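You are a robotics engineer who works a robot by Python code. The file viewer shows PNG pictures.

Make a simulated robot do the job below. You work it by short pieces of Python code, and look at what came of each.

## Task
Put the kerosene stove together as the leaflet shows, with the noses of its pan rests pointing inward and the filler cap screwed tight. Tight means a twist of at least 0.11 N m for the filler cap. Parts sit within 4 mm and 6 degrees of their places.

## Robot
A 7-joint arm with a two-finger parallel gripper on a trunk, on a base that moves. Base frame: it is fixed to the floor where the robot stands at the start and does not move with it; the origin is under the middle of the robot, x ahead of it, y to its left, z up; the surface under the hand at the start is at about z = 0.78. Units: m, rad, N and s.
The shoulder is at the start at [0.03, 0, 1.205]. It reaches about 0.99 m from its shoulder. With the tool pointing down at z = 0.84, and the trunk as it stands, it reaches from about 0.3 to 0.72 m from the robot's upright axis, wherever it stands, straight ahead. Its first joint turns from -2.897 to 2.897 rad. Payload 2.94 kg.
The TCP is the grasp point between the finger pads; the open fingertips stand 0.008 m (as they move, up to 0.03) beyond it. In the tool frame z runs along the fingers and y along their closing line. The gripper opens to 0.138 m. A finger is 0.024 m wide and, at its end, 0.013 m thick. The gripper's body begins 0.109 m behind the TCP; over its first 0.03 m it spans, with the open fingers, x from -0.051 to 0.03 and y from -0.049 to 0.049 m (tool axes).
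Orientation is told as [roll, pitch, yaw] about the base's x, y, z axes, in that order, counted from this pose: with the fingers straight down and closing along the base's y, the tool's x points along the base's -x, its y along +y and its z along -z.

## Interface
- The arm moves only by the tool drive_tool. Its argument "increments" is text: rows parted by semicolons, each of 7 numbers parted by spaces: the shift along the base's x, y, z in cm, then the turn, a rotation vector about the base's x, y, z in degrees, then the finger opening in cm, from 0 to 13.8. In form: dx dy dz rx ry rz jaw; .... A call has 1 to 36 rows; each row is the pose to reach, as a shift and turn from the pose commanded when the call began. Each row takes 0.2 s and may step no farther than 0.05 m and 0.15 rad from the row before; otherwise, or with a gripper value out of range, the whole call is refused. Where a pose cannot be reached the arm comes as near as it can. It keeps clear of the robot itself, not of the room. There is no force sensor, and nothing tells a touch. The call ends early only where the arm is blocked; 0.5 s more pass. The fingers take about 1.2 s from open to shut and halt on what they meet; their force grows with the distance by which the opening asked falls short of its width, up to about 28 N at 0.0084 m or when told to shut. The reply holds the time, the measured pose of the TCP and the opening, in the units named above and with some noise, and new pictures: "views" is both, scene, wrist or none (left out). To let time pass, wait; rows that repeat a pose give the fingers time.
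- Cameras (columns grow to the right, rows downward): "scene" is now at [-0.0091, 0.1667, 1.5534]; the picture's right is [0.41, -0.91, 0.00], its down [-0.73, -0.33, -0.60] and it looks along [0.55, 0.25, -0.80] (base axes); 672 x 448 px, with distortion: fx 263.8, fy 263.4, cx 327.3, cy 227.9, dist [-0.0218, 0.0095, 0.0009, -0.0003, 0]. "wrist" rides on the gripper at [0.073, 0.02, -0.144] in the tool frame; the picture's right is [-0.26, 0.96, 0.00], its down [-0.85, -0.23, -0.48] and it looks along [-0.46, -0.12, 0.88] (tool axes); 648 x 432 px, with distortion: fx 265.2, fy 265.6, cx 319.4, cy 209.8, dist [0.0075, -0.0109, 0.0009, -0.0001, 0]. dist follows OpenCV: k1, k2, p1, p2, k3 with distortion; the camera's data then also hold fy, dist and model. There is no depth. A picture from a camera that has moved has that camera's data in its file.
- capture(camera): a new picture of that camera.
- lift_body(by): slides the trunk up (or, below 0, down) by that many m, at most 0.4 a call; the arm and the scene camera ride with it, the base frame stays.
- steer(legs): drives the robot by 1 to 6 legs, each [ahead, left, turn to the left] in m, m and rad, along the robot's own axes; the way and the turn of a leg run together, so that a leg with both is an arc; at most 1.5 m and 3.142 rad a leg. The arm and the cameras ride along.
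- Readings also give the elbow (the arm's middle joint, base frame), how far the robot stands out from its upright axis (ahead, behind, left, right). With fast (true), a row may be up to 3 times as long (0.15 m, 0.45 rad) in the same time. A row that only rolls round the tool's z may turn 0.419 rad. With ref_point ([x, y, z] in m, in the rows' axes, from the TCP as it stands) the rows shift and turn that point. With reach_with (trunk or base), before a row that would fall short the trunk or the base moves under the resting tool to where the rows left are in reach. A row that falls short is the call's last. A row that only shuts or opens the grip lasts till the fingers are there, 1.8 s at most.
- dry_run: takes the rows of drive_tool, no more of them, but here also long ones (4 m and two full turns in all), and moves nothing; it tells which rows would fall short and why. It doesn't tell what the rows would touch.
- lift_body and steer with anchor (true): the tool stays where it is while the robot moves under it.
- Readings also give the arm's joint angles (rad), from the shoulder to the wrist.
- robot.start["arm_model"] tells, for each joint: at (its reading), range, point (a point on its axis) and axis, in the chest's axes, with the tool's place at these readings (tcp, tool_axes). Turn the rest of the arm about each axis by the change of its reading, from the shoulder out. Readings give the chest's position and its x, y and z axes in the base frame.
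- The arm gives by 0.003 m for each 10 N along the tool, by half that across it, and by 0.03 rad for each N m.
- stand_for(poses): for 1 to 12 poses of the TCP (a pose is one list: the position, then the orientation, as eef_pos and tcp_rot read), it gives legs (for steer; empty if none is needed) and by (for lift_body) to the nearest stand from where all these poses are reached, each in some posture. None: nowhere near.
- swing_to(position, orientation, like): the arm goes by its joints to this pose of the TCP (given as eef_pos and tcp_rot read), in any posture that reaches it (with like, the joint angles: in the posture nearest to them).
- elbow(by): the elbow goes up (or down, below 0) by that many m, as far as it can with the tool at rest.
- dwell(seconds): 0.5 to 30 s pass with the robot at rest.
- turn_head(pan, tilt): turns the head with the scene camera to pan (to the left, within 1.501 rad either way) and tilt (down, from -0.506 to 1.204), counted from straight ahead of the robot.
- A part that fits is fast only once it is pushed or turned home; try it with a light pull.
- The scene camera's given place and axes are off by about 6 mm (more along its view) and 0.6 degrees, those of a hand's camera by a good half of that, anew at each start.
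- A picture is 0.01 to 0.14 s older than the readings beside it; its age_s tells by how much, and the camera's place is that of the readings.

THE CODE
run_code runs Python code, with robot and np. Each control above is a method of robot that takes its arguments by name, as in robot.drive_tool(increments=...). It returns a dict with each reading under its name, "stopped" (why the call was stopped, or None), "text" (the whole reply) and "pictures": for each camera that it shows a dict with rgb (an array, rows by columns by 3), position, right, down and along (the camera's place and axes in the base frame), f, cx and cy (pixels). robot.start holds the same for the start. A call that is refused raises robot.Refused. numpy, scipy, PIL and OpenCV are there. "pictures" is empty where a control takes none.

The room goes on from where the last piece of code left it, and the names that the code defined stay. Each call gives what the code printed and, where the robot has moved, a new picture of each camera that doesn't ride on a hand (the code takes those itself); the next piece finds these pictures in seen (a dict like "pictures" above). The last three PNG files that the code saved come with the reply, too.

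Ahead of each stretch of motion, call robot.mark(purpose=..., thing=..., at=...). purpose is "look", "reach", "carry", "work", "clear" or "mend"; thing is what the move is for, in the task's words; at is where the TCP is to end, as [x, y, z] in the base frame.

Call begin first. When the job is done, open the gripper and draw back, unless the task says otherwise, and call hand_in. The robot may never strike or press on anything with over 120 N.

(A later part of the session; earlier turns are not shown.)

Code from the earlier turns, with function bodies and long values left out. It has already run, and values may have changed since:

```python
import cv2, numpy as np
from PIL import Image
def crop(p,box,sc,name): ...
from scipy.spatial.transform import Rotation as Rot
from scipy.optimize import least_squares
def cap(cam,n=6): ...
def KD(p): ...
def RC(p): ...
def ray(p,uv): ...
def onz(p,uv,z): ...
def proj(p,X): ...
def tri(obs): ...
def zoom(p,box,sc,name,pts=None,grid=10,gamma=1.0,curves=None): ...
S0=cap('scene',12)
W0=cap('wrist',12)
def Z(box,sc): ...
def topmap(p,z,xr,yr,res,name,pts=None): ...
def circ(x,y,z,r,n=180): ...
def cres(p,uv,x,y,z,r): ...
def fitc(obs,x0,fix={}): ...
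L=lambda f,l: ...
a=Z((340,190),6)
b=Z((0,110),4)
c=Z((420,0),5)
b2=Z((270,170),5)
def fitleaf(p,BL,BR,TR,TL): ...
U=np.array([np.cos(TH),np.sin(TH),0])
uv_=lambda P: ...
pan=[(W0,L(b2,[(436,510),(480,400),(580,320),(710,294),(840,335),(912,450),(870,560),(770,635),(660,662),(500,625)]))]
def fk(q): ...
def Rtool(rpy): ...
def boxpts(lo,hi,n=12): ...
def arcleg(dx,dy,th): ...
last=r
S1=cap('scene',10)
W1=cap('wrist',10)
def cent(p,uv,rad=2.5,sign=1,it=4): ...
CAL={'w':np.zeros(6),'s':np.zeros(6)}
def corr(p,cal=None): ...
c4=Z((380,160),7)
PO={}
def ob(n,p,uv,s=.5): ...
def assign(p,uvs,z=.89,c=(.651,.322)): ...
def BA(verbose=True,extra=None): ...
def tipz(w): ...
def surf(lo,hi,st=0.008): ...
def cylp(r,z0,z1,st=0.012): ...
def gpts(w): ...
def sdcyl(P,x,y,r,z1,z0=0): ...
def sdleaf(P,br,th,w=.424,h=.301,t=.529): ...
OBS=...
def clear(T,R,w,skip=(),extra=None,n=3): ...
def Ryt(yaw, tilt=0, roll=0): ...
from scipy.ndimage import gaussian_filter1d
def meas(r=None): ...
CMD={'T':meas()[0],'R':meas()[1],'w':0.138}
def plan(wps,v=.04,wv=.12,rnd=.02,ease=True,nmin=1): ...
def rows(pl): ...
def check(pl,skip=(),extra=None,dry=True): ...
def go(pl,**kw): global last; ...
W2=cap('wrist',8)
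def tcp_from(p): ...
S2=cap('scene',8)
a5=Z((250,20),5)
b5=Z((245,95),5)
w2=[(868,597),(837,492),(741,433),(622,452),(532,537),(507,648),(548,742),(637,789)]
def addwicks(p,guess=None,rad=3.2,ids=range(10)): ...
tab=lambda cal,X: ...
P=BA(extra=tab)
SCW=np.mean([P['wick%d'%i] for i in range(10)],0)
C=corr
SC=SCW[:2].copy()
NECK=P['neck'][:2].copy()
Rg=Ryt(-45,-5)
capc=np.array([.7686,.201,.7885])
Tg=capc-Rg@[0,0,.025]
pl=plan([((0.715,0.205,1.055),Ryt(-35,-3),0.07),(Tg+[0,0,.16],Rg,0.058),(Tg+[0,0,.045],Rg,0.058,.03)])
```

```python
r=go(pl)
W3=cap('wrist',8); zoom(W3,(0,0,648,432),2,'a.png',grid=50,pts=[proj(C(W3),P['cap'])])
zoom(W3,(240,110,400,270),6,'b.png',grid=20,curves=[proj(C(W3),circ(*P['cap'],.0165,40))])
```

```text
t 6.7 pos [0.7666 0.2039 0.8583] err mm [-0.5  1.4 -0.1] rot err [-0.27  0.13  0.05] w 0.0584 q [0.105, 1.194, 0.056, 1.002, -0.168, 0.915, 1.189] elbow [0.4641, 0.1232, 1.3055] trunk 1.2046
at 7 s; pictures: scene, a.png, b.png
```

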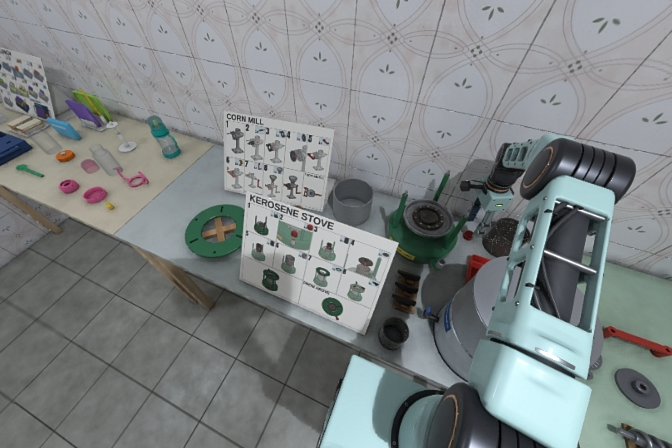

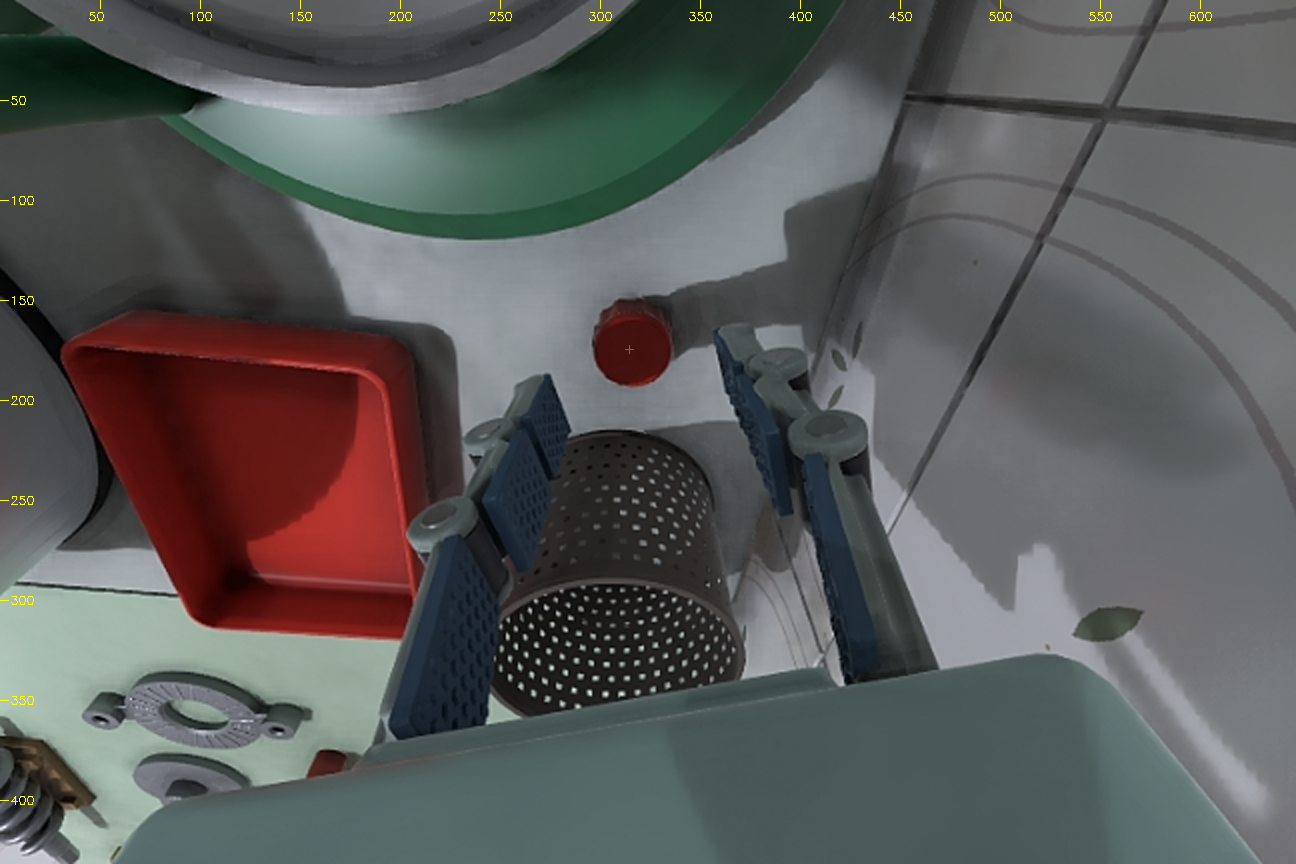

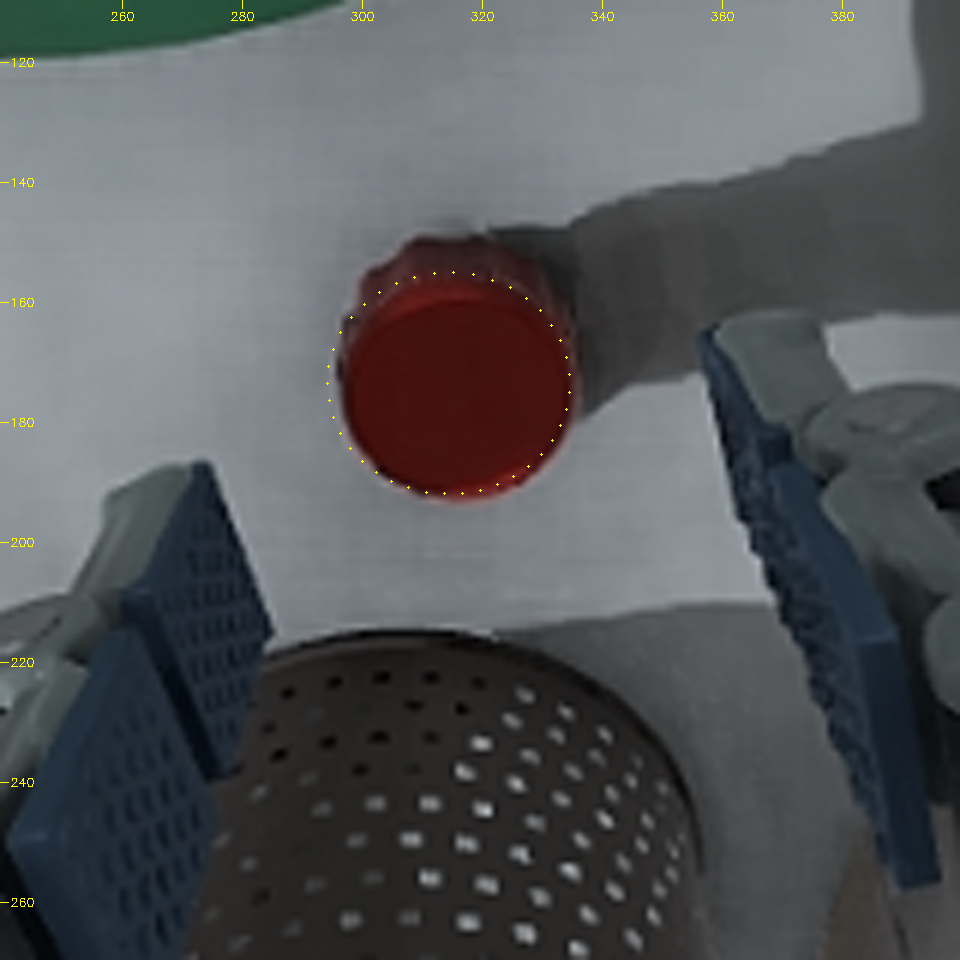

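```python
MO=[]
def addmount(p,r):
    T,R=meas(r); MO.append((R.T@(p['position']-T),RC(p)@R))
addmount(W0,robot.start);addmount(W3,last);addmount(W2,{'eef_pos':[0.6057,0.2507,1.0668],'tcp_rot':[0.001,0.005,-0.21]});addmount(W1,{'eef_pos':[0.3781,0.3844,1.0931],'tcp_rot':[0,0,0.39]})
for m in MO: print(m[0].round(4),Rot.from_matrix(m[1]).as_rotvec().round(4))
def mount(): return np.median([m[0] for m in MO],0),Rot.from_matrix([m[1] for m in MO]).mean().as_matrix()
def toolpose(p):
    t,Rm=mount(); R=RC(p).T@Rm; return p['position']-R@t,R
def intool(p):
    q=dict(p); t,Rm=mount(); q['position']=t; q['right'],q['down'],q['along']=Rm; return corr(q)
def onplane(p,uv,ax,val):
    d=ray(p,uv);o=p['position'];return o+d*(val-o[ax])/d[ax]
b6=Z((240,110),6)
ob('cap',W3,b6(457,393),.3)
ob('wall1',W3,(553,57.5),.6)
def fingers():
    q=intool(W3)
    print('L front',onplane(q,b6(209,462),1,-.0292).round(4),'L back',onplane(q,b6(274,635),1,-.0292).round(4),'R front',onplane(q,b6(699,333),1,.0292).round(4),'L pad top back',onplane(q,b6(238,770),1,-.0292).round(4))
    q=intool(W0)
    print('open: L front',onplane(q,b(848,417),1,-.069).round(4),'L back',onplane(q,b(911,531),1,-.069).round(4),'R front',onplane(q,c(37,797),1,.069).round(4))
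fingers()
P=BA(extra=tab,verbose=False);print(CAL,P['cap'],P['neck']);fingers()
```

```text
[ 0.0708  0.0209 -0.1433] [ 0.3449  0.4545 -1.7918]
[ 0.0717  0.0215 -0.1436] [ 0.3465  0.4521 -1.7935]
[ 0.0732  0.0199 -0.1429] [ 0.3487  0.4556 -1.7923]
[ 0.0717  0.0213 -0.1426] [ 0.3465  0.4542 -1.7927]
L front [ 0.0092 -0.0292  0.0371] L back [-0.0157 -0.0292  0.0366] R front [ 0.0281  0.0292 -0.0142] L pad top back [-0.0144 -0.0292  0.0038]
open: L front [ 0.0109 -0.069   0.012 ] L back [-0.0135 -0.069   0.0127] R front [0.0156 0.069  0.0009]
{'w': array([-0.00040319, -0.00291984, -0.00182457, -0.00291724, -0.00415742,
       -0.00528442]), 's': array([-0.00081702,  0.00147507,  0.00171453,  0.0041936 , -0.00798648,
       -0.00449454])} [0.76979805 0.20004075 0.79616432] [0.5540724  0.20395437 0.85693227]
L front [ 0.0098 -0.0292  0.0348] L back [-0.0148 -0.0292  0.0342] R front [ 0.0245  0.0292 -0.0048] L pad top back [-0.0134 -0.0292  0.0018]
open: L front [ 0.0113 -0.069   0.0107] L back [-0.013  -0.069   0.0113] R front [0.0148 0.069  0.0022]
at 7 s; pictures: none, as the robot has not moved
```

```python
FO=[(b(848,417),(.012,-.069),0),(b(911,531),(-.012,-.069),0),(c(37,797),(.012,.069),0),(b6(209,462),(.012,-.0292),1),(b6(274,635),(-.012,-.0292),1),(b6(699,333),(.012,.0292),1)]
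_t,_Rm=mount()
def toolcam(cal=None):
    q=dict(W0); q['position']=_t; q['right'],q['down'],q['along']=_Rm; return corr(q,cal)
def fing_res(cal,ret=False):
    q=toolcam(cal); out=[];zs=[]
    for k,z0 in ((0,.008),(1,.03)):
        o=[f for f in FO if f[2]==k]; uv=np.array([f[0] for f in o]); X=np.array([list(f[1])+[z0] for f in o])
        r0=((proj(q,X)-uv)/.7).ravel(); J=(((proj(q,X+[0,0,1e-3])-uv)/.7).ravel()-r0)/1e-3
        r0=np.r_[r0,0];J=np.r_[J,1/.0015]; dz=-(J@r0)/(J@J); out.append(r0+J*dz); zs.append(z0+dz)
    return (np.concatenate(out),zs) if ret else np.concatenate(out)
ext=lambda cal,X:np.r_[tab(cal,X),fing_res(cal)]
P=BA(extra=ext); print(fing_res(CAL,True))
zoom(W3,(240,110,400,270),6,'b.png',grid=20,curves=[proj(C(W3),circ(*P['cap'],.0155,40)),proj(C(W3),circ(*P['cap'][:2],.781,.0165,40))],pts=proj(toolcam(),np.array([[sx*.012,sy*.0292,.03] for sx in(-1,1) for sy in (-1,1)])))
```

```text
rms 0.40389094647879176 w [-2.  -2.3 -0.7 -4.3 -4.  -5.9] [0.4 0.6 1.1 1.7 1.7 1.7] s [ 1.2  1.9  2.5  4.7 -7.4 -5.7]
wick3 [0.6327 0.3625 0.8925] [0.7 0.5 1.4] [0.3, 0.2, 0.1, 0.0, 0.1]
wick4 [0.6105 0.3472 0.8926] [0.6 0.5 1.4] [0.3, 0.3, 0.2, 0.1, 0.2]
wick5 [0.6018 0.322  0.8926] [0.6 0.4 1.4] [0.0, 0.3, 0.2, 0.1, 0.3]
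wick6 [0.6096 0.2965 0.8925] [0.6 0.4 1.4] [0.2, 0.3, 0.1, 0.1, 0.2]
wick7 [0.6308 0.2805 0.8925] [0.6 0.4 1.4] [0.3, 0.3, 0.3, 0.1, 0.2]
wick8 [0.6573 0.2799 0.8925] [0.7 0.5 1.4] [0.2, 0.4, 0.2, 0.0, 0.2]
wick9 [0.679  0.2951 0.8926] [0.7 0.5 1.4] [0.3, 0.2, 0.3, 0.2, 0.2]
wick0 [0.6884 0.3204 0.8925] [0.8 0.5 1.4] [0.2, 0.3, 0.3, 0.1]
wick1 [0.6808 0.3459 0.8925] [0.8 0.5 1.4] [0.2, 0.3, 0.1]
wick2 [0.6593 0.3618 0.8925] [0.7 0.5 1.4] [0.2, 0.2, 0.2, 0.2]
tipB [0.5716 0.3889 1.0112] [0.6 0.6 1.5] [0.5, 0.6, 0.3, 0.7]
shB [0.5719 0.3897 0.9927] [0.6 0.5 1.4] [0.2, 0.2, 0.3, 0.4]
tipA [0.6211 0.2247 1.0111] [0.9 0.6 1.9] [0.8, 0.7, 0.2]
shA [0.6233 0.2233 0.9916] [0.9 0.6 1.8] [0.4, 0.5, 0.3]
neck [0.5538 0.2025 0.8567] [0.6 0.5 1.7] [0.3, 0.2, 0.5, 0.2]
cap [0.7688 0.1987 0.796 ] [0.7 0.8 2.2] [0.3, 0.2, 0.5, 0.1, 0.1]
lab1 [0.54   0.2761 0.8149] [2.1 0.7 3.6] [0.1, 0.3, 0.1, 0.1]
lab2 [0.5467 0.3828 0.8162] [2.7 1.1 4.7] [0.2, 0.3]
leafTR [0.3877 0.2886 1.0418] [0.6 0.4 1.5] [0.2, 0.3, 0.4, 0.2]
leafBR [0.2472 0.2326 0.7821] [1.  1.1 2.7] [0.5, 0.9, 0.8, 1.3]
lidknob [0.4197 0.5087 0.8037] [1.5 2.7 5.3] [0.3, 0.3]
rack1 [0.3714 0.2254 0.7814] [1.2 0.9 4.3] [0.2, 0.5, 0.4]
rack2 [0.3973 0.1711 0.7813] [1.1 1.  3.4] [0.0, 0.5, 0.2, 0.5]
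leafw [0.8581 0.2335 0.7779] [8.1 1.6 7. ] [0.5, 0.5, 0.3]
rack3 [0.5044 0.2237 0.781 ] [0.9 1.2 5.9] [0.2, 0.9]
(array([ 0.3438443 , -0.06160215,  0.10919761,  1.04824999, -0.4187988 ,
       -0.18285442,  0.5423615 , -0.34678617, -0.23889554, -0.00174166,
       -0.24846687, -0.19412375, -0.05047542, -0.60902947]), [np.float64(0.008813542250662942), np.float64(0.029086455788262106)])
at 7 s; pictures: b.png
```

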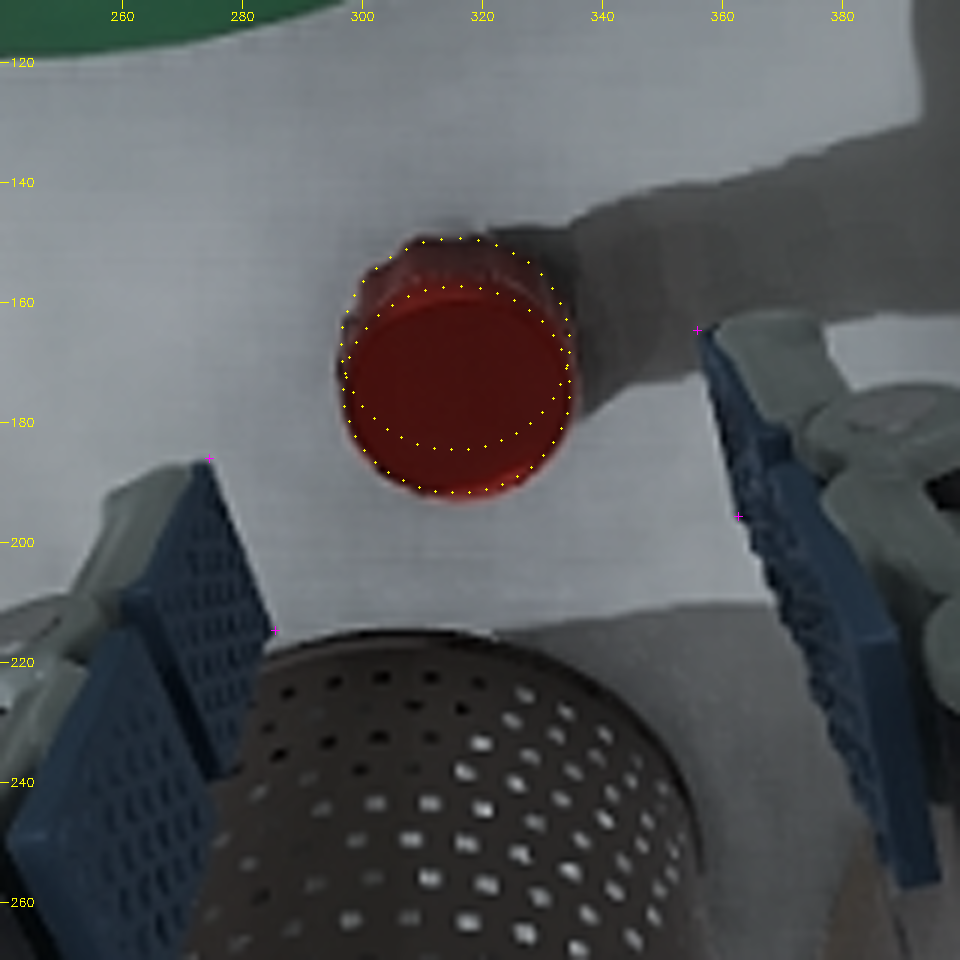

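```python
def sync(p):
    T,R=toolpose(p); print('sync',((T-CMD['T'])*1000).round(1),Rot.from_matrix(R@CMD['R'].T).as_rotvec(degrees=True).round(2)); CMD['T'],CMD['R']=T,R
def grip(w,n=1):
    return go([(CMD['T'],CMD['R'],w)]*n)
sync(W3)
capc=np.r_[P['cap'][:2],.7885]; Tg=capc-Rg@[0,0,.026]
robot.mark(purpose='reach',thing='filler cap',at=Tg.round(4).tolist())
pl=plan([(Tg,Rg,0.046,.02)]); pl+=[(Tg,Rg,0.046),(Tg,Rg,0.0275),(Tg,Rg,0.0275)]; check(pl)
r=go(pl)
W4=cap('wrist',8); addmount(W4,r); print(MO[-1][0]); print(toolpose(W4)[0]-Tg)
zoom(W4,(240,110,400,270),6,'b.png',grid=20,gamma=.7,curves=[proj(C(W4),circ(*P['cap'],.0155,40))])
```

```text
sync [-0.2  2.   0.2] [-0.17  0.12  0.04]
rows 7 clear [((0.0036, 3), ('tip', 'table')), ((0.0273, 5), ('fing', 'table')), ((0.0302, 0), ('body', 'wall')), ((0.0306, 3), ('tip', 'outer')), ((0.0308, 3), ('fing', 'outer'))]
every row is in reach
t 9.3 pos [0.7682 0.1999 0.8125] err mm [ 1.  -0.4 -1.9] rot err [ 0.13 -0.27  0.11] w 0.0329 q [0.112, 1.276, 0.049, 0.976, -0.164, 0.852, 1.182] elbow [0.4685, 0.12, 1.2766] trunk 1.2046
[ 0.07086883  0.02021247 -0.14417075]
[ 0.00108622 -0.00152587 -0.00087478]
at 9 s; pictures: scene, b.png
```

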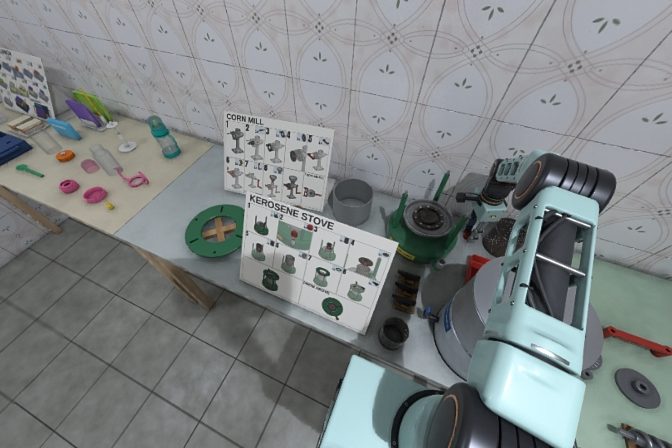

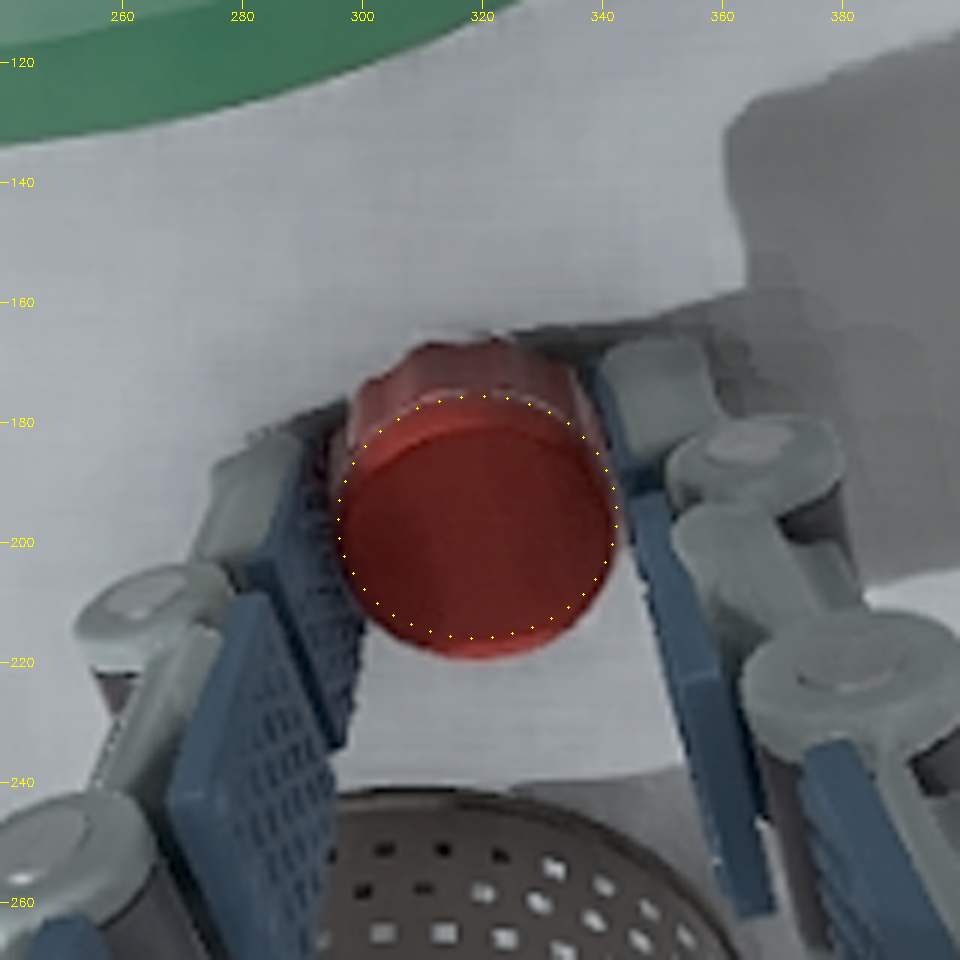

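```python
SCW=np.mean([P['wick%d'%i] for i in range(10)],0); SC=SCW[:2].copy(); LEG=[SC+0.1*np.array([np.cos(np.radians(a_)),np.sin(np.radians(a_))]) for a_ in (-103,137,17)]; NECK=P['neck'][:2].copy()
q=toolcam(); d=ray(q,b6(478,535))
for z in (.014,.016,.018,.02): print(onplane(q,b6(478,535),2,z).round(4))
print(onz(C(W4),b6(478,535),.796),onz(C(W4),b6(478,535),.799))
capt=np.array([-0.0015,0,0.0255])  # cap centre in the tool frame
def capT(yaw,zc,off=(0,0)):
    R=Ryt(yaw,-5); return np.r_[NECK+np.array(off),zc]-R@capt,R
Th,Rh=capT(35,0.8567+0.0075+0.028)
robot.mark(purpose='carry',thing='filler cap',at=capT(35,0.859)[0].round(4).tolist())
pl=plan([(Tg+[-.005,0,.10],Rg,None,.03),((0.69,0.165,0.975),Ryt(-20,-5),None),((0.61,0.15,0.985),Ryt(10,-5),None),(Th+[-.003,-.003,.045],Ryt(33,-5),None,.03),(Th,Rh,None,.02)]); check([(T,R,.033) for T,R,w in pl])
```

```text
[0.0014 0.0005 0.014 ]
[0.0004 0.0003 0.016 ]
[-0.0005  0.0001  0.018 ]
[-0.0014 -0.0002  0.02  ]
[0.76965197 0.19730014 0.796     ] [0.76868057 0.19879557 0.799     ]
rows 19 clear [((0.0155, 0), ('tip', 'table')), ((0.0203, 10), ('fing', 'legs')), ((0.0236, 18), ('cam', 'filter')), ((0.0287, 12), ('tip', 'legs')), ((0.0311, 0), ('fing', 'outer'))]
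every row is in reach
at 9 s; pictures: scene
```

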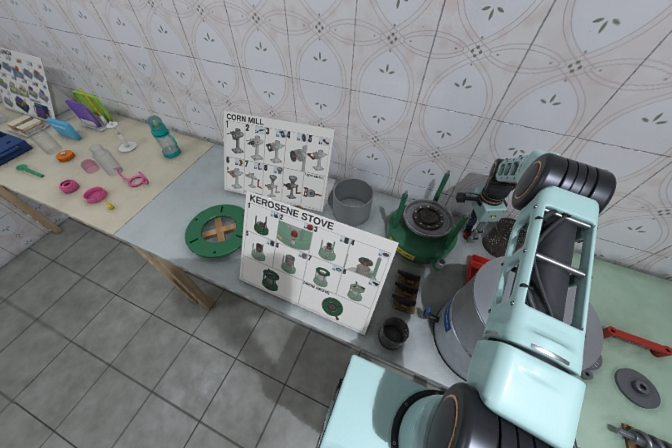

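```python
captop=np.array([0.0007,0,0.0155])
def capT(yaw,ztop,off=(0,0)):
    R=Ryt(yaw,-5); return np.r_[NECK+np.array(off),ztop]-R@captop,R
Th,Rh=capT(35,0.903)
pl=plan([(Tg+[-.005,0,.10],Rg,None,.03),((0.69,0.16,0.975),Ryt(-20,-5),None),((0.61,0.145,0.985),Ryt(10,-5),None),(Th+[-.003,-.003,.045],Ryt(33,-5),None,.03),(Th,Rh,None,.02)]); check([(T,R,.033) for T,R,w in pl],dry=False)
r=go(pl)
W5=cap('wrist',8); addmount(W5,r); print(MO[-1][0]); print(toolpose(W5)[0]-Th)
zoom(W5,(0,0,648,432),2,'a.png',grid=50,pts=proj(C(W5),np.array([P['wick%d'%i] for i in range(10)])))
zoom(W5,(240,110,400,270),6,'b.png',grid=20,gamma=.7,curves=[proj(C(W5),circ(*P['neck'],.0101,40))],pts=[proj(toolcam(),captop)])
```

```text
rows 19 clear [((0.0155, 0), ('tip', 'table')), ((0.0236, 12), ('fing', 'legs')), ((0.0256, 18), ('cam', 'filter')), ((0.0311, 0), ('fing', 'outer')), ((0.0311, 0), ('tip', 'outer'))]
t 13.5 pos [0.5532 0.2019 0.9157] err mm [-0.  -0.3 -2.8] rot err [ 0.11  0.24 -0.43] w 0.0329 q [0.323, 0.658, 0.387, 2.019, -0.483, 0.464, 0.195] elbow [0.3748, 0.0513, 1.4713] trunk 1.2048
[ 0.07123321  0.01972366 -0.14559573]
[ 0.00050474 -0.00071245 -0.00054174]
at 14 s; pictures: scene, a.png, b.png
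```

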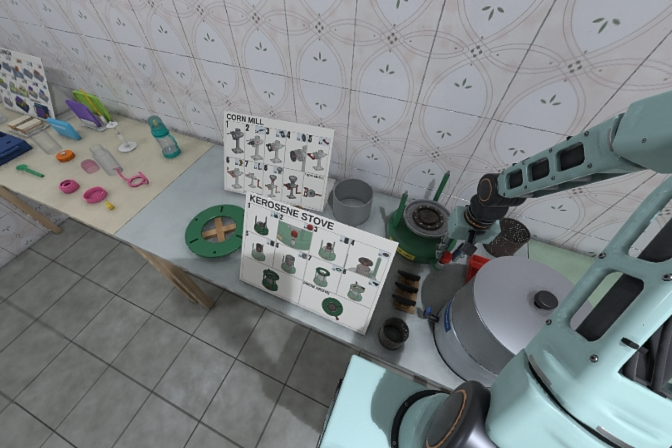

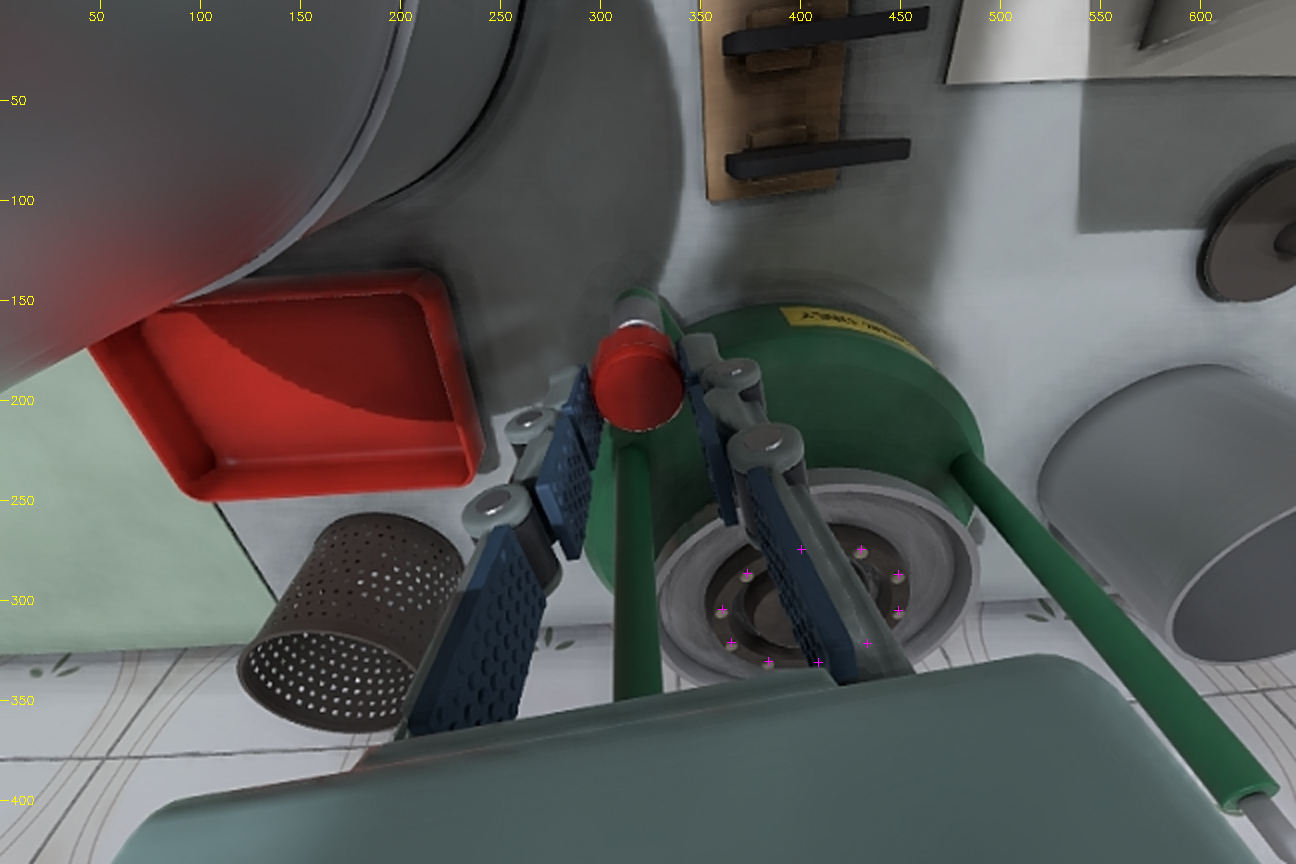

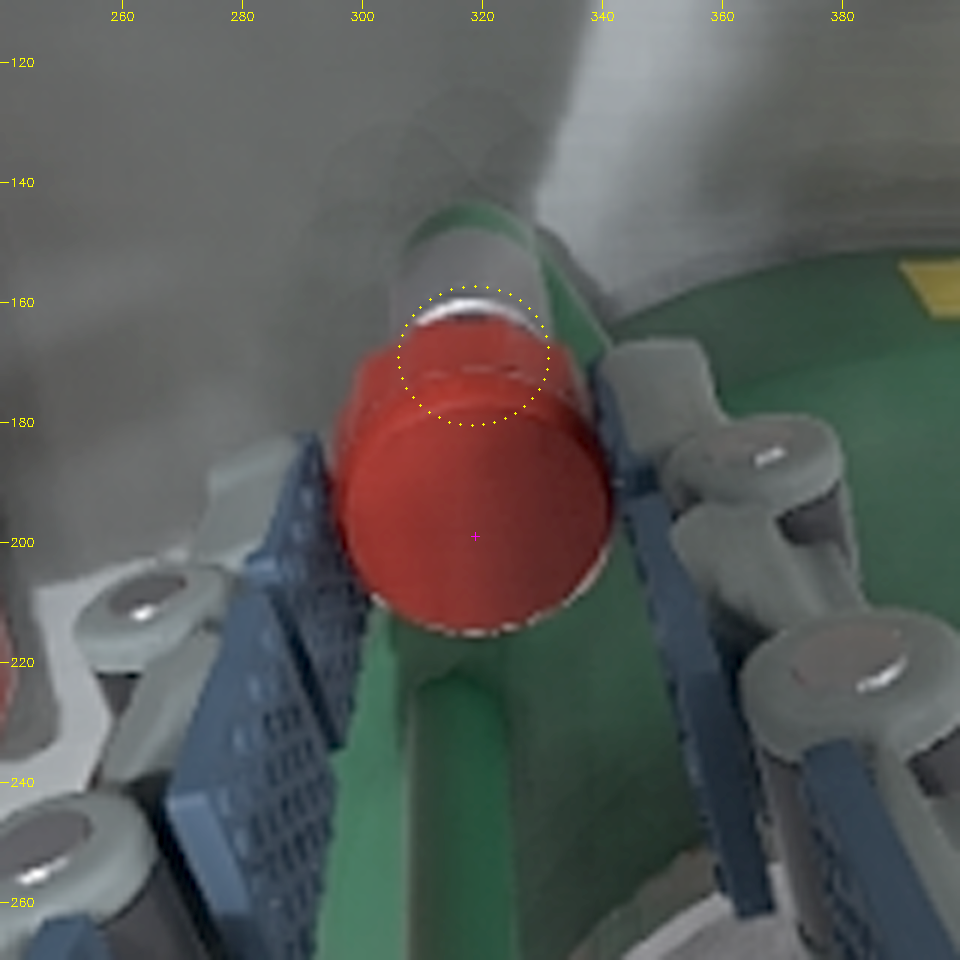

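```python
S5=cap('scene',10); W5b=cap('wrist',10)
def tile(ims,name):
    A=[np.array(Image.open(i)) for i in ims]; h=max(a_.shape[0] for a_ in A); Image.fromarray(np.concatenate([np.pad(a_,((0,h-a_.shape[0]),(0,0),(0,0))) for a_ in A],1)).save(name)
zoom(W3,(285,140,350,225),8,'/tmp/1.png',gamma=.55);zoom(W4,(285,140,350,225),8,'/tmp/2.png',gamma=.6);zoom(W5b,(285,140,350,225),8,'/tmp/3.png',gamma=.7)
tile(['/tmp/1.png','/tmp/2.png','/tmp/3.png'],'a.png')
T5,R5=toolpose(W5)
zoom(S5,(420,220,490,285),14,'b.png',gamma=.8,pts=proj(C(S5),np.r_[[T5+R5@captop,P['neck']],T5+np.array([[sx*.012,sy*.0165,.03] for sx in(-1,1) for sy in (-1,1)])@R5.T]))
```

```text
at 14 s; pictures: 3.png, a.png, b.png
```

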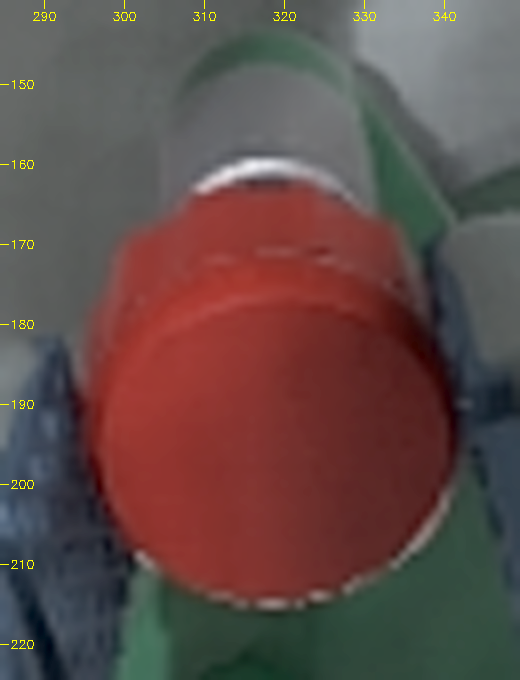

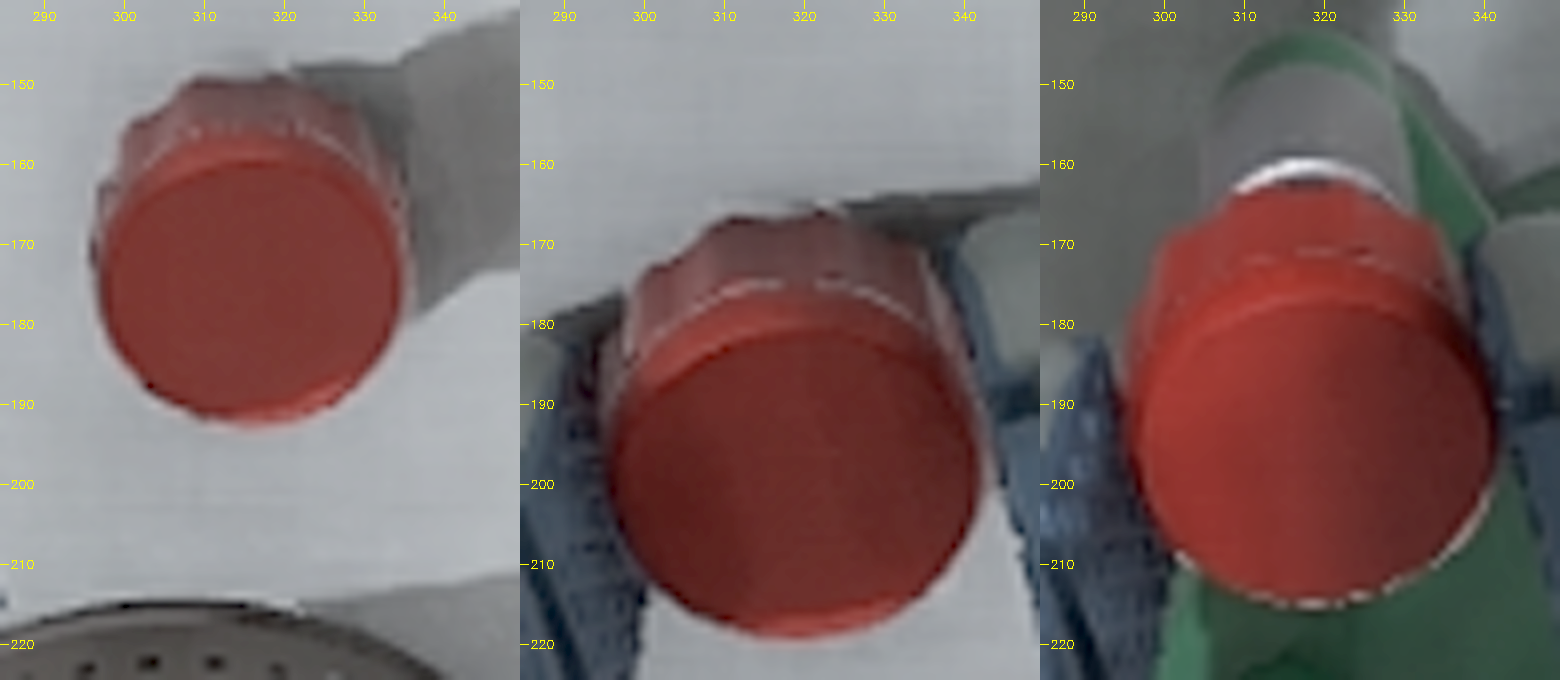

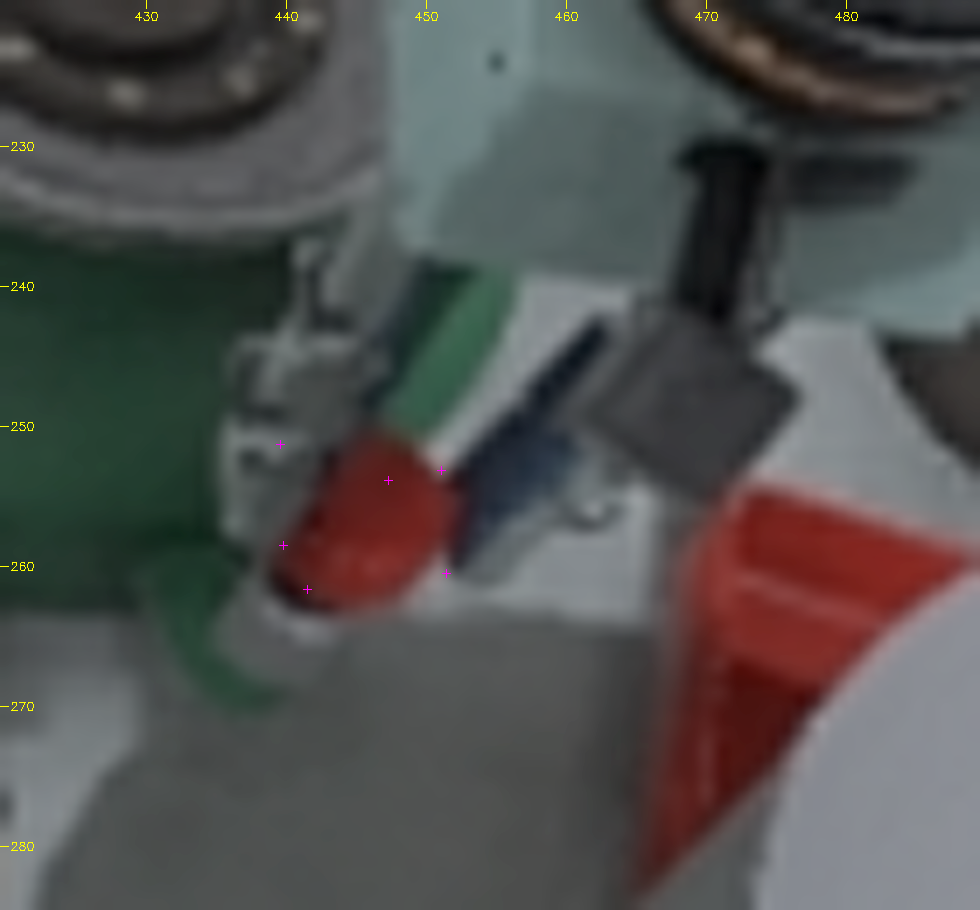

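```python
from scipy.ndimage import map_coordinates
def edges(p,X,N,chan,rng=2.5,sign=0,minmag=3):
    """X 3D pts, N 3D outward dirs; find strongest edge along image normal"""
    g=chan(p['rgb'].astype(float)); uv=proj(p,X); n=proj(p,X+1e-4*N)-uv; n/=np.linalg.norm(n,axis=1)[:,None]
    s=np.arange(-rng,rng+.01,.1); out=[];mag=[]
    for a_,b_ in zip(uv,n):
        t=np.array([-b_[1],b_[0]]); pr=np.mean([map_coordinates(g,[a_[1]+s*b_[1]+k*t[1],a_[0]+s*b_[0]+k*t[0]],order=1) for k in (-.7,0,.7)],0)
        d=gaussian_filter1d(pr,5,order=1,mode='nearest')*10; d=np.abs(d) if sign==0 else d*sign
        i=int(np.argmax(d)); out.append(a_+s[i]*b_); mag.append(d[i] if 1<i<len(s)-2 else 0)
    return np.array(out),np.array(mag)
gray=lambda a_:a_.mean(2); red=lambda a_:100*(a_[...,0]-a_[...,1])/(a_.sum(2)+20)
z8=Z((285,140),8)
# rear silhouette + front chamfer line lie on nearly one circle (the rim of the side wall)
pts3=L(z8,[(170,147),(215,131),(255,128),(300,133),(345,157),(405,300),(385,360),(330,408),(255,424),(180,409),(125,365),(99,300)])
pts4=L(z8,[(150,316),(200,292),(275,283),(340,290),(400,322),(460,505),(432,565),(365,618),(275,637),(190,620),(125,570),(95,510)])
pts5=L(z8,[(150,288),(205,260),(275,251),(335,258),(385,283),(452,490),(420,542),(355,590),(275,606),(195,592),(135,548),(103,495)])
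for p,pt in ((W3,pts3),(W4,pts4),(W5,pts5)):
    print(fitc([(C(p),pt)],(*toolpose(p)[0][:2],toolpose(p)[0][2]-.018,.016),{'r':.016}),toolpose(p)[0].round(4))
    X=np.array(fitc([(C(p),pt)],(*toolpose(p)[0][:2],toolpose(p)[0][2]-.018,.016),{'r':.016})[0][:3]);T,R=toolpose(p);print('  in tool',(R.T@(X-T)).round(4))
for i in (3,4,6,7,8,9):
    uv=cent(W5,proj(C(W5),P['wick%d'%i])+[0,1],3.8); print(i,(uv-proj(C(W5),P['wick%d'%i])).round(2)); 
    if i in (3,4,6,7,8): ob('wick%d'%i,W5,uv,.3)
ob('neck',W5,b6(471,367.5),.4)
PO['cap']=[o for o in PO['cap'] if o[0] is not W3]
P=BA(extra=ext,verbose=False); print(CAL['w'],P['neck'],np.mean([P['wick%d'%i] for i in range(10)],0)); print('neck from W5',onz(C(W5),b6(471,367.5),P['neck'][2]))
```

```text
(array([0.7674, 0.2017, 0.8021, 0.016 ]), 0.36) [0.7671 0.2051 0.8582]
  in tool [ 0.0023 -0.002   0.0562]
(array([0.7668, 0.2016, 0.8035, 0.016 ]), 0.67) [0.7683 0.1992 0.8134]
  in tool [0.0037 0.0006 0.0096]
(array([0.5499, 0.2   , 0.9052, 0.016 ]), 0.62) [0.5538 0.2014 0.918 ]
  in tool [0.0051 0.0009 0.0124]
3 [0.49 2.46]
4 [-0.27  2.29]
6 [ 8.08 -3.36]
7 [-0.21  2.1 ]
8 [-0.29  1.91]
9 [-0.52  2.33]
[-0.00173378 -0.00259423 -0.00108372 -0.00237539 -0.00310231 -0.00543013] [0.55399228 0.2024945  0.85815427] [0.64478257 0.32092131 0.89431243]
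neck from W5 [0.55478339 0.20252775 0.85815427]
at 14 s; pictures: none, as the robot has not moved
```

```python
PO['wick6']=[o for o in PO['wick6'] if o[0] is not W5]
import inspect
def BA(verbose=True,extra=None,sp=.0005,sr=.0015):
    global DP
    names=[n for n in PO if len(PO[n])>=2]
    X0=np.array([tri([(corr(p),uv) for p,uv,s in PO[n]])[0] for n in names])
    pics={}
    for i,n in enumerate(names):
        for p,uv,s in PO[n]: pics.setdefault(id(p),[p,[],[],[]]); e=pics[id(p)]; e[1].append(i);e[2].append(uv);e[3].append(s)
    pl=list(pics.values()); m=len(pl)
    def un(v): return {'w':v[:6],'s':v[6:12]},v[12:12+6*m].reshape(m,6),v[12+6*m:].reshape(-1,3)
    def f(v):
        cal,dp,X=un(v); out=[cal['w'][:3]/.003,cal['w'][3:]/.006,cal['s'][:3]/.006,cal['s'][3:]/.01,(dp[:,:3]/sp).ravel(),(dp[:,3:]/sr).ravel()]
        for j,(p,idx,uv,s) in enumerate(pl):
            q=corr(corr(p,cal),{'w':dp[j],'s':dp[j]}); out.append(((proj(q,X[idx])-np.array(uv))/np.array(s)[:,None]).ravel())
        wi=[i for i,n in enumerate(names) if n.startswith('wick')]; out.append((X[wi,2]-X[wi,2].mean())/.0002)
        if extra: out.append(extra(cal,dict(zip(names,X))))
        return np.concatenate(out)
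    r=least_squares(f,np.r_[CAL['w'],CAL['s'],np.zeros(6*m),X0.ravel()],x_scale=1e-3,loss='soft_l1',f_scale=2)
    cal,dp,X=un(r.x); CAL.update({k:v.copy() for k,v in cal.items()}); cov=np.linalg.pinv(r.jac.T@r.jac); sd=np.sqrt(np.diag(cov))
    P=dict(zip(names,X)); DP={id(e[0]):dp[j] for j,e in enumerate(pl)}
    print('cost',r.cost,len(r.fun),'w',(cal['w']*1000).round(1),(sd[:6]*1000).round(1),'s',(cal['s']*1000).round(1))
    if verbose:
        print((dp*1000).round(1))
        for i,n in enumerate(names):
            if not n.startswith('_') and (not n.startswith('wick') or n=='wick4'): print(n,X[i].round(4),(sd[12+6*m+3*i:15+6*m+3*i]*1000).round(1),[round(float(np.linalg.norm(proj(CC(p),X[i])-uv)),1) for p,uv,s in PO[n]])
    return P
DP={}
def CC(p):
    q=corr(p); d=DP.get(id(p)); return q if d is None else corr(q,{'w':d,'s':d})
P=BA(extra=ext); print(np.mean([P['wick%d'%i] for i in range(10)],0))
for rr in (.0163,.0166,.0169):
    print(rr,fitc([(CC(W3),pts3)],(.768,.2,.8,.016),{'r':rr}),fitc([(CC(W4),pts4)],(.768,.2,.8,.016),{'r':rr}),fitc([(CC(W5),pts5)],(.55,.2,.9,.016),{'r':rr}))
print(onz(CC(W5),b6(471,367.5),P['neck'][2]))
```

```text
cost 23.96886773605526 281 w [-1.6 -2.5 -0.8 -3.2 -2.2 -3.9] [0.5 0.7 1.  2.3 2.3 2.3] s [ 0.9  1.9  3.3  4.6 -8.6 -3.5]
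[[ 0.1  0.3 -0.1  0.8 -0.9  0.1]
 [-0.2 -0.1  0.  -0.2  0.6 -0.9]
 [-0.  -0.1  0.1 -0.6  0.2  0.2]
 [-0.   0.1 -0.   0.4  0.  -0.1]
 [ 0.2  0.2 -0.2  0.5 -0.5 -0.4]
 [ 0.2 -0.6  0.2 -1.5  0.   0.9]
 [ 0.1  0.  -0.   0.2 -0.4 -0.1]]
wick4 [0.6105 0.3468 0.8937] [0.8 0.6 1.4] [0.1, 0.1, 0.1, 0.1, 0.1, 0.3]
tipB [0.5716 0.3887 1.0117] [0.7 0.7 1.5] [0.2, 0.4, 0.0, 0.6]
shB [0.5719 0.3894 0.9932] [0.7 0.6 1.4] [0.1, 0.1, 0.1, 0.4]
tipA [0.6211 0.2249 1.012 ] [1.  0.7 1.9] [0.8, 0.9, 0.1]
shA [0.6232 0.2235 0.9926] [1.  0.7 1.8] [0.5, 0.5, 0.2]
neck [0.554  0.2023 0.8579] [0.8 0.5 1.7] [0.2, 0.3, 0.4, 0.0, 0.0]
cap [0.7676 0.1987 0.799 ] [2.3 1.1 3.2] [0.3, 0.2, 0.5, 0.1]
lab1 [0.5402 0.2756 0.8161] [2.1 0.8 3.7] [0.0, 0.0, 0.2, 0.1]
lab2 [0.5469 0.3822 0.817 ] [2.7 1.2 4.7] [0.1, 0.1]
leafTR [0.3879 0.2885 1.0422] [0.6 0.5 1.5] [0.2, 0.0, 0.0, 0.2]
leafBR [0.2479 0.2318 0.7826] [1.1 1.3 2.8] [0.3, 1.0, 0.8, 1.2]
lidknob [0.4201 0.508  0.8035] [1.7 2.8 5.5] [0.2, 0.4]
rack1 [0.3721 0.2247 0.7825] [1.3 1.  4.4] [0.1, 0.5, 0.4]
rack2 [0.3979 0.1706 0.7825] [1.2 1.1 3.5] [0.1, 0.4, 0.1, 0.4]
leafw [0.8571 0.2334 0.7804] [8.2 1.7 7.1] [0.4, 0.2, 0.3]
rack3 [0.5048 0.2232 0.7822] [1.1 1.3 6. ] [0.1, 0.6]
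[0.64485999 0.320849   0.89370324]
0.0163 (array([0.7682, 0.2001, 0.7986, 0.0163]), 0.37) (array([0.7677, 0.2003, 0.8009, 0.0163]), 0.67) (array([0.5507, 0.2006, 0.9018, 0.0163]), 0.61)
0.0166 (array([0.7691, 0.1987, 0.795 , 0.0166]), 0.37) (array([0.7686, 0.199 , 0.7981, 0.0166]), 0.67) (array([0.5522, 0.2012, 0.899 , 0.0166]), 0.61)
0.0169 (array([0.77  , 0.1972, 0.7914, 0.0169]), 0.37) (array([0.7694, 0.1976, 0.7954, 0.0169]), 0.67) (array([0.5537, 0.2018, 0.8962, 0.0169]), 0.61)
[0.55396086 0.20227063 0.85786698]
at 14 s; pictures: none, as the robot has not moved
```

```python
NECK=P['neck'][:2].copy(); SCW=np.mean([P['wick%d'%i] for i in range(10)],0); SC=SCW[:2].copy(); LEG=[SC+0.1*np.array([np.cos(np.radians(a_)),np.sin(np.radians(a_))]) for a_ in (-103,137,17)]
Tc=CMD['T']+[.0014,.001,0]
pl=plan([(Tc+[0,0,-.012],None,None,.012),(Tc+[0,0,-.0335],None,None,.007)]); check([(T,R,.033) for T,R,w in pl],dry=False)
r=go(pl)
W6=cap('wrist',8); addmount(W6,r); print(MO[-1][0]); print(toolpose(W6)[0]-CMD['T'],toolpose(W6)[0]-toolpose(W5)[0])
zoom(W6,(0,0,648,432),2,'a.png',grid=50,pts=proj(C(W6),np.array([P['wick%d'%i] for i in range(10)]+[P['rack3'],P['lab1']])))
zoom(W5b,(285,140,350,225),8,'/tmp/2.png',gamma=.7);zoom(W6,(285,140,350,225),8,'/tmp/3.png',gamma=.7,curves=[proj(C(W6),circ(*NECK,.835,.0107,30))]);tile(['/tmp/2.png','/tmp/3.png'],'b.png')
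```

```text
rows 6 clear [((0.0188, 5), ('body', 'legs')), ((0.0215, 3), ('cam', 'filter')), ((0.0311, 5), ('tip', 'tank')), ((0.0374, 5), ('body', 'filter')), ((0.0445, 2), ('tip', 'legs'))]
t 15.1 pos [0.5517 0.2015 0.8879] err mm [-2.9 -1.7  2.9] rot err [ 0.13  0.11 -0.26] w 0.0329 q [0.278, 0.724, 0.335, 2.007, -0.515, 0.403, 0.225] elbow [0.3912, 0.0673, 1.4526] trunk 1.2046
[ 0.06957442  0.01893715 -0.14403414]
[-0.00116574 -0.0017229   0.00337856] [ 5.56881737e-05 -1.44800690e-04 -2.94484981e-02]
at 15 s; pictures: scene, 2.png, 3.png, b.png
```

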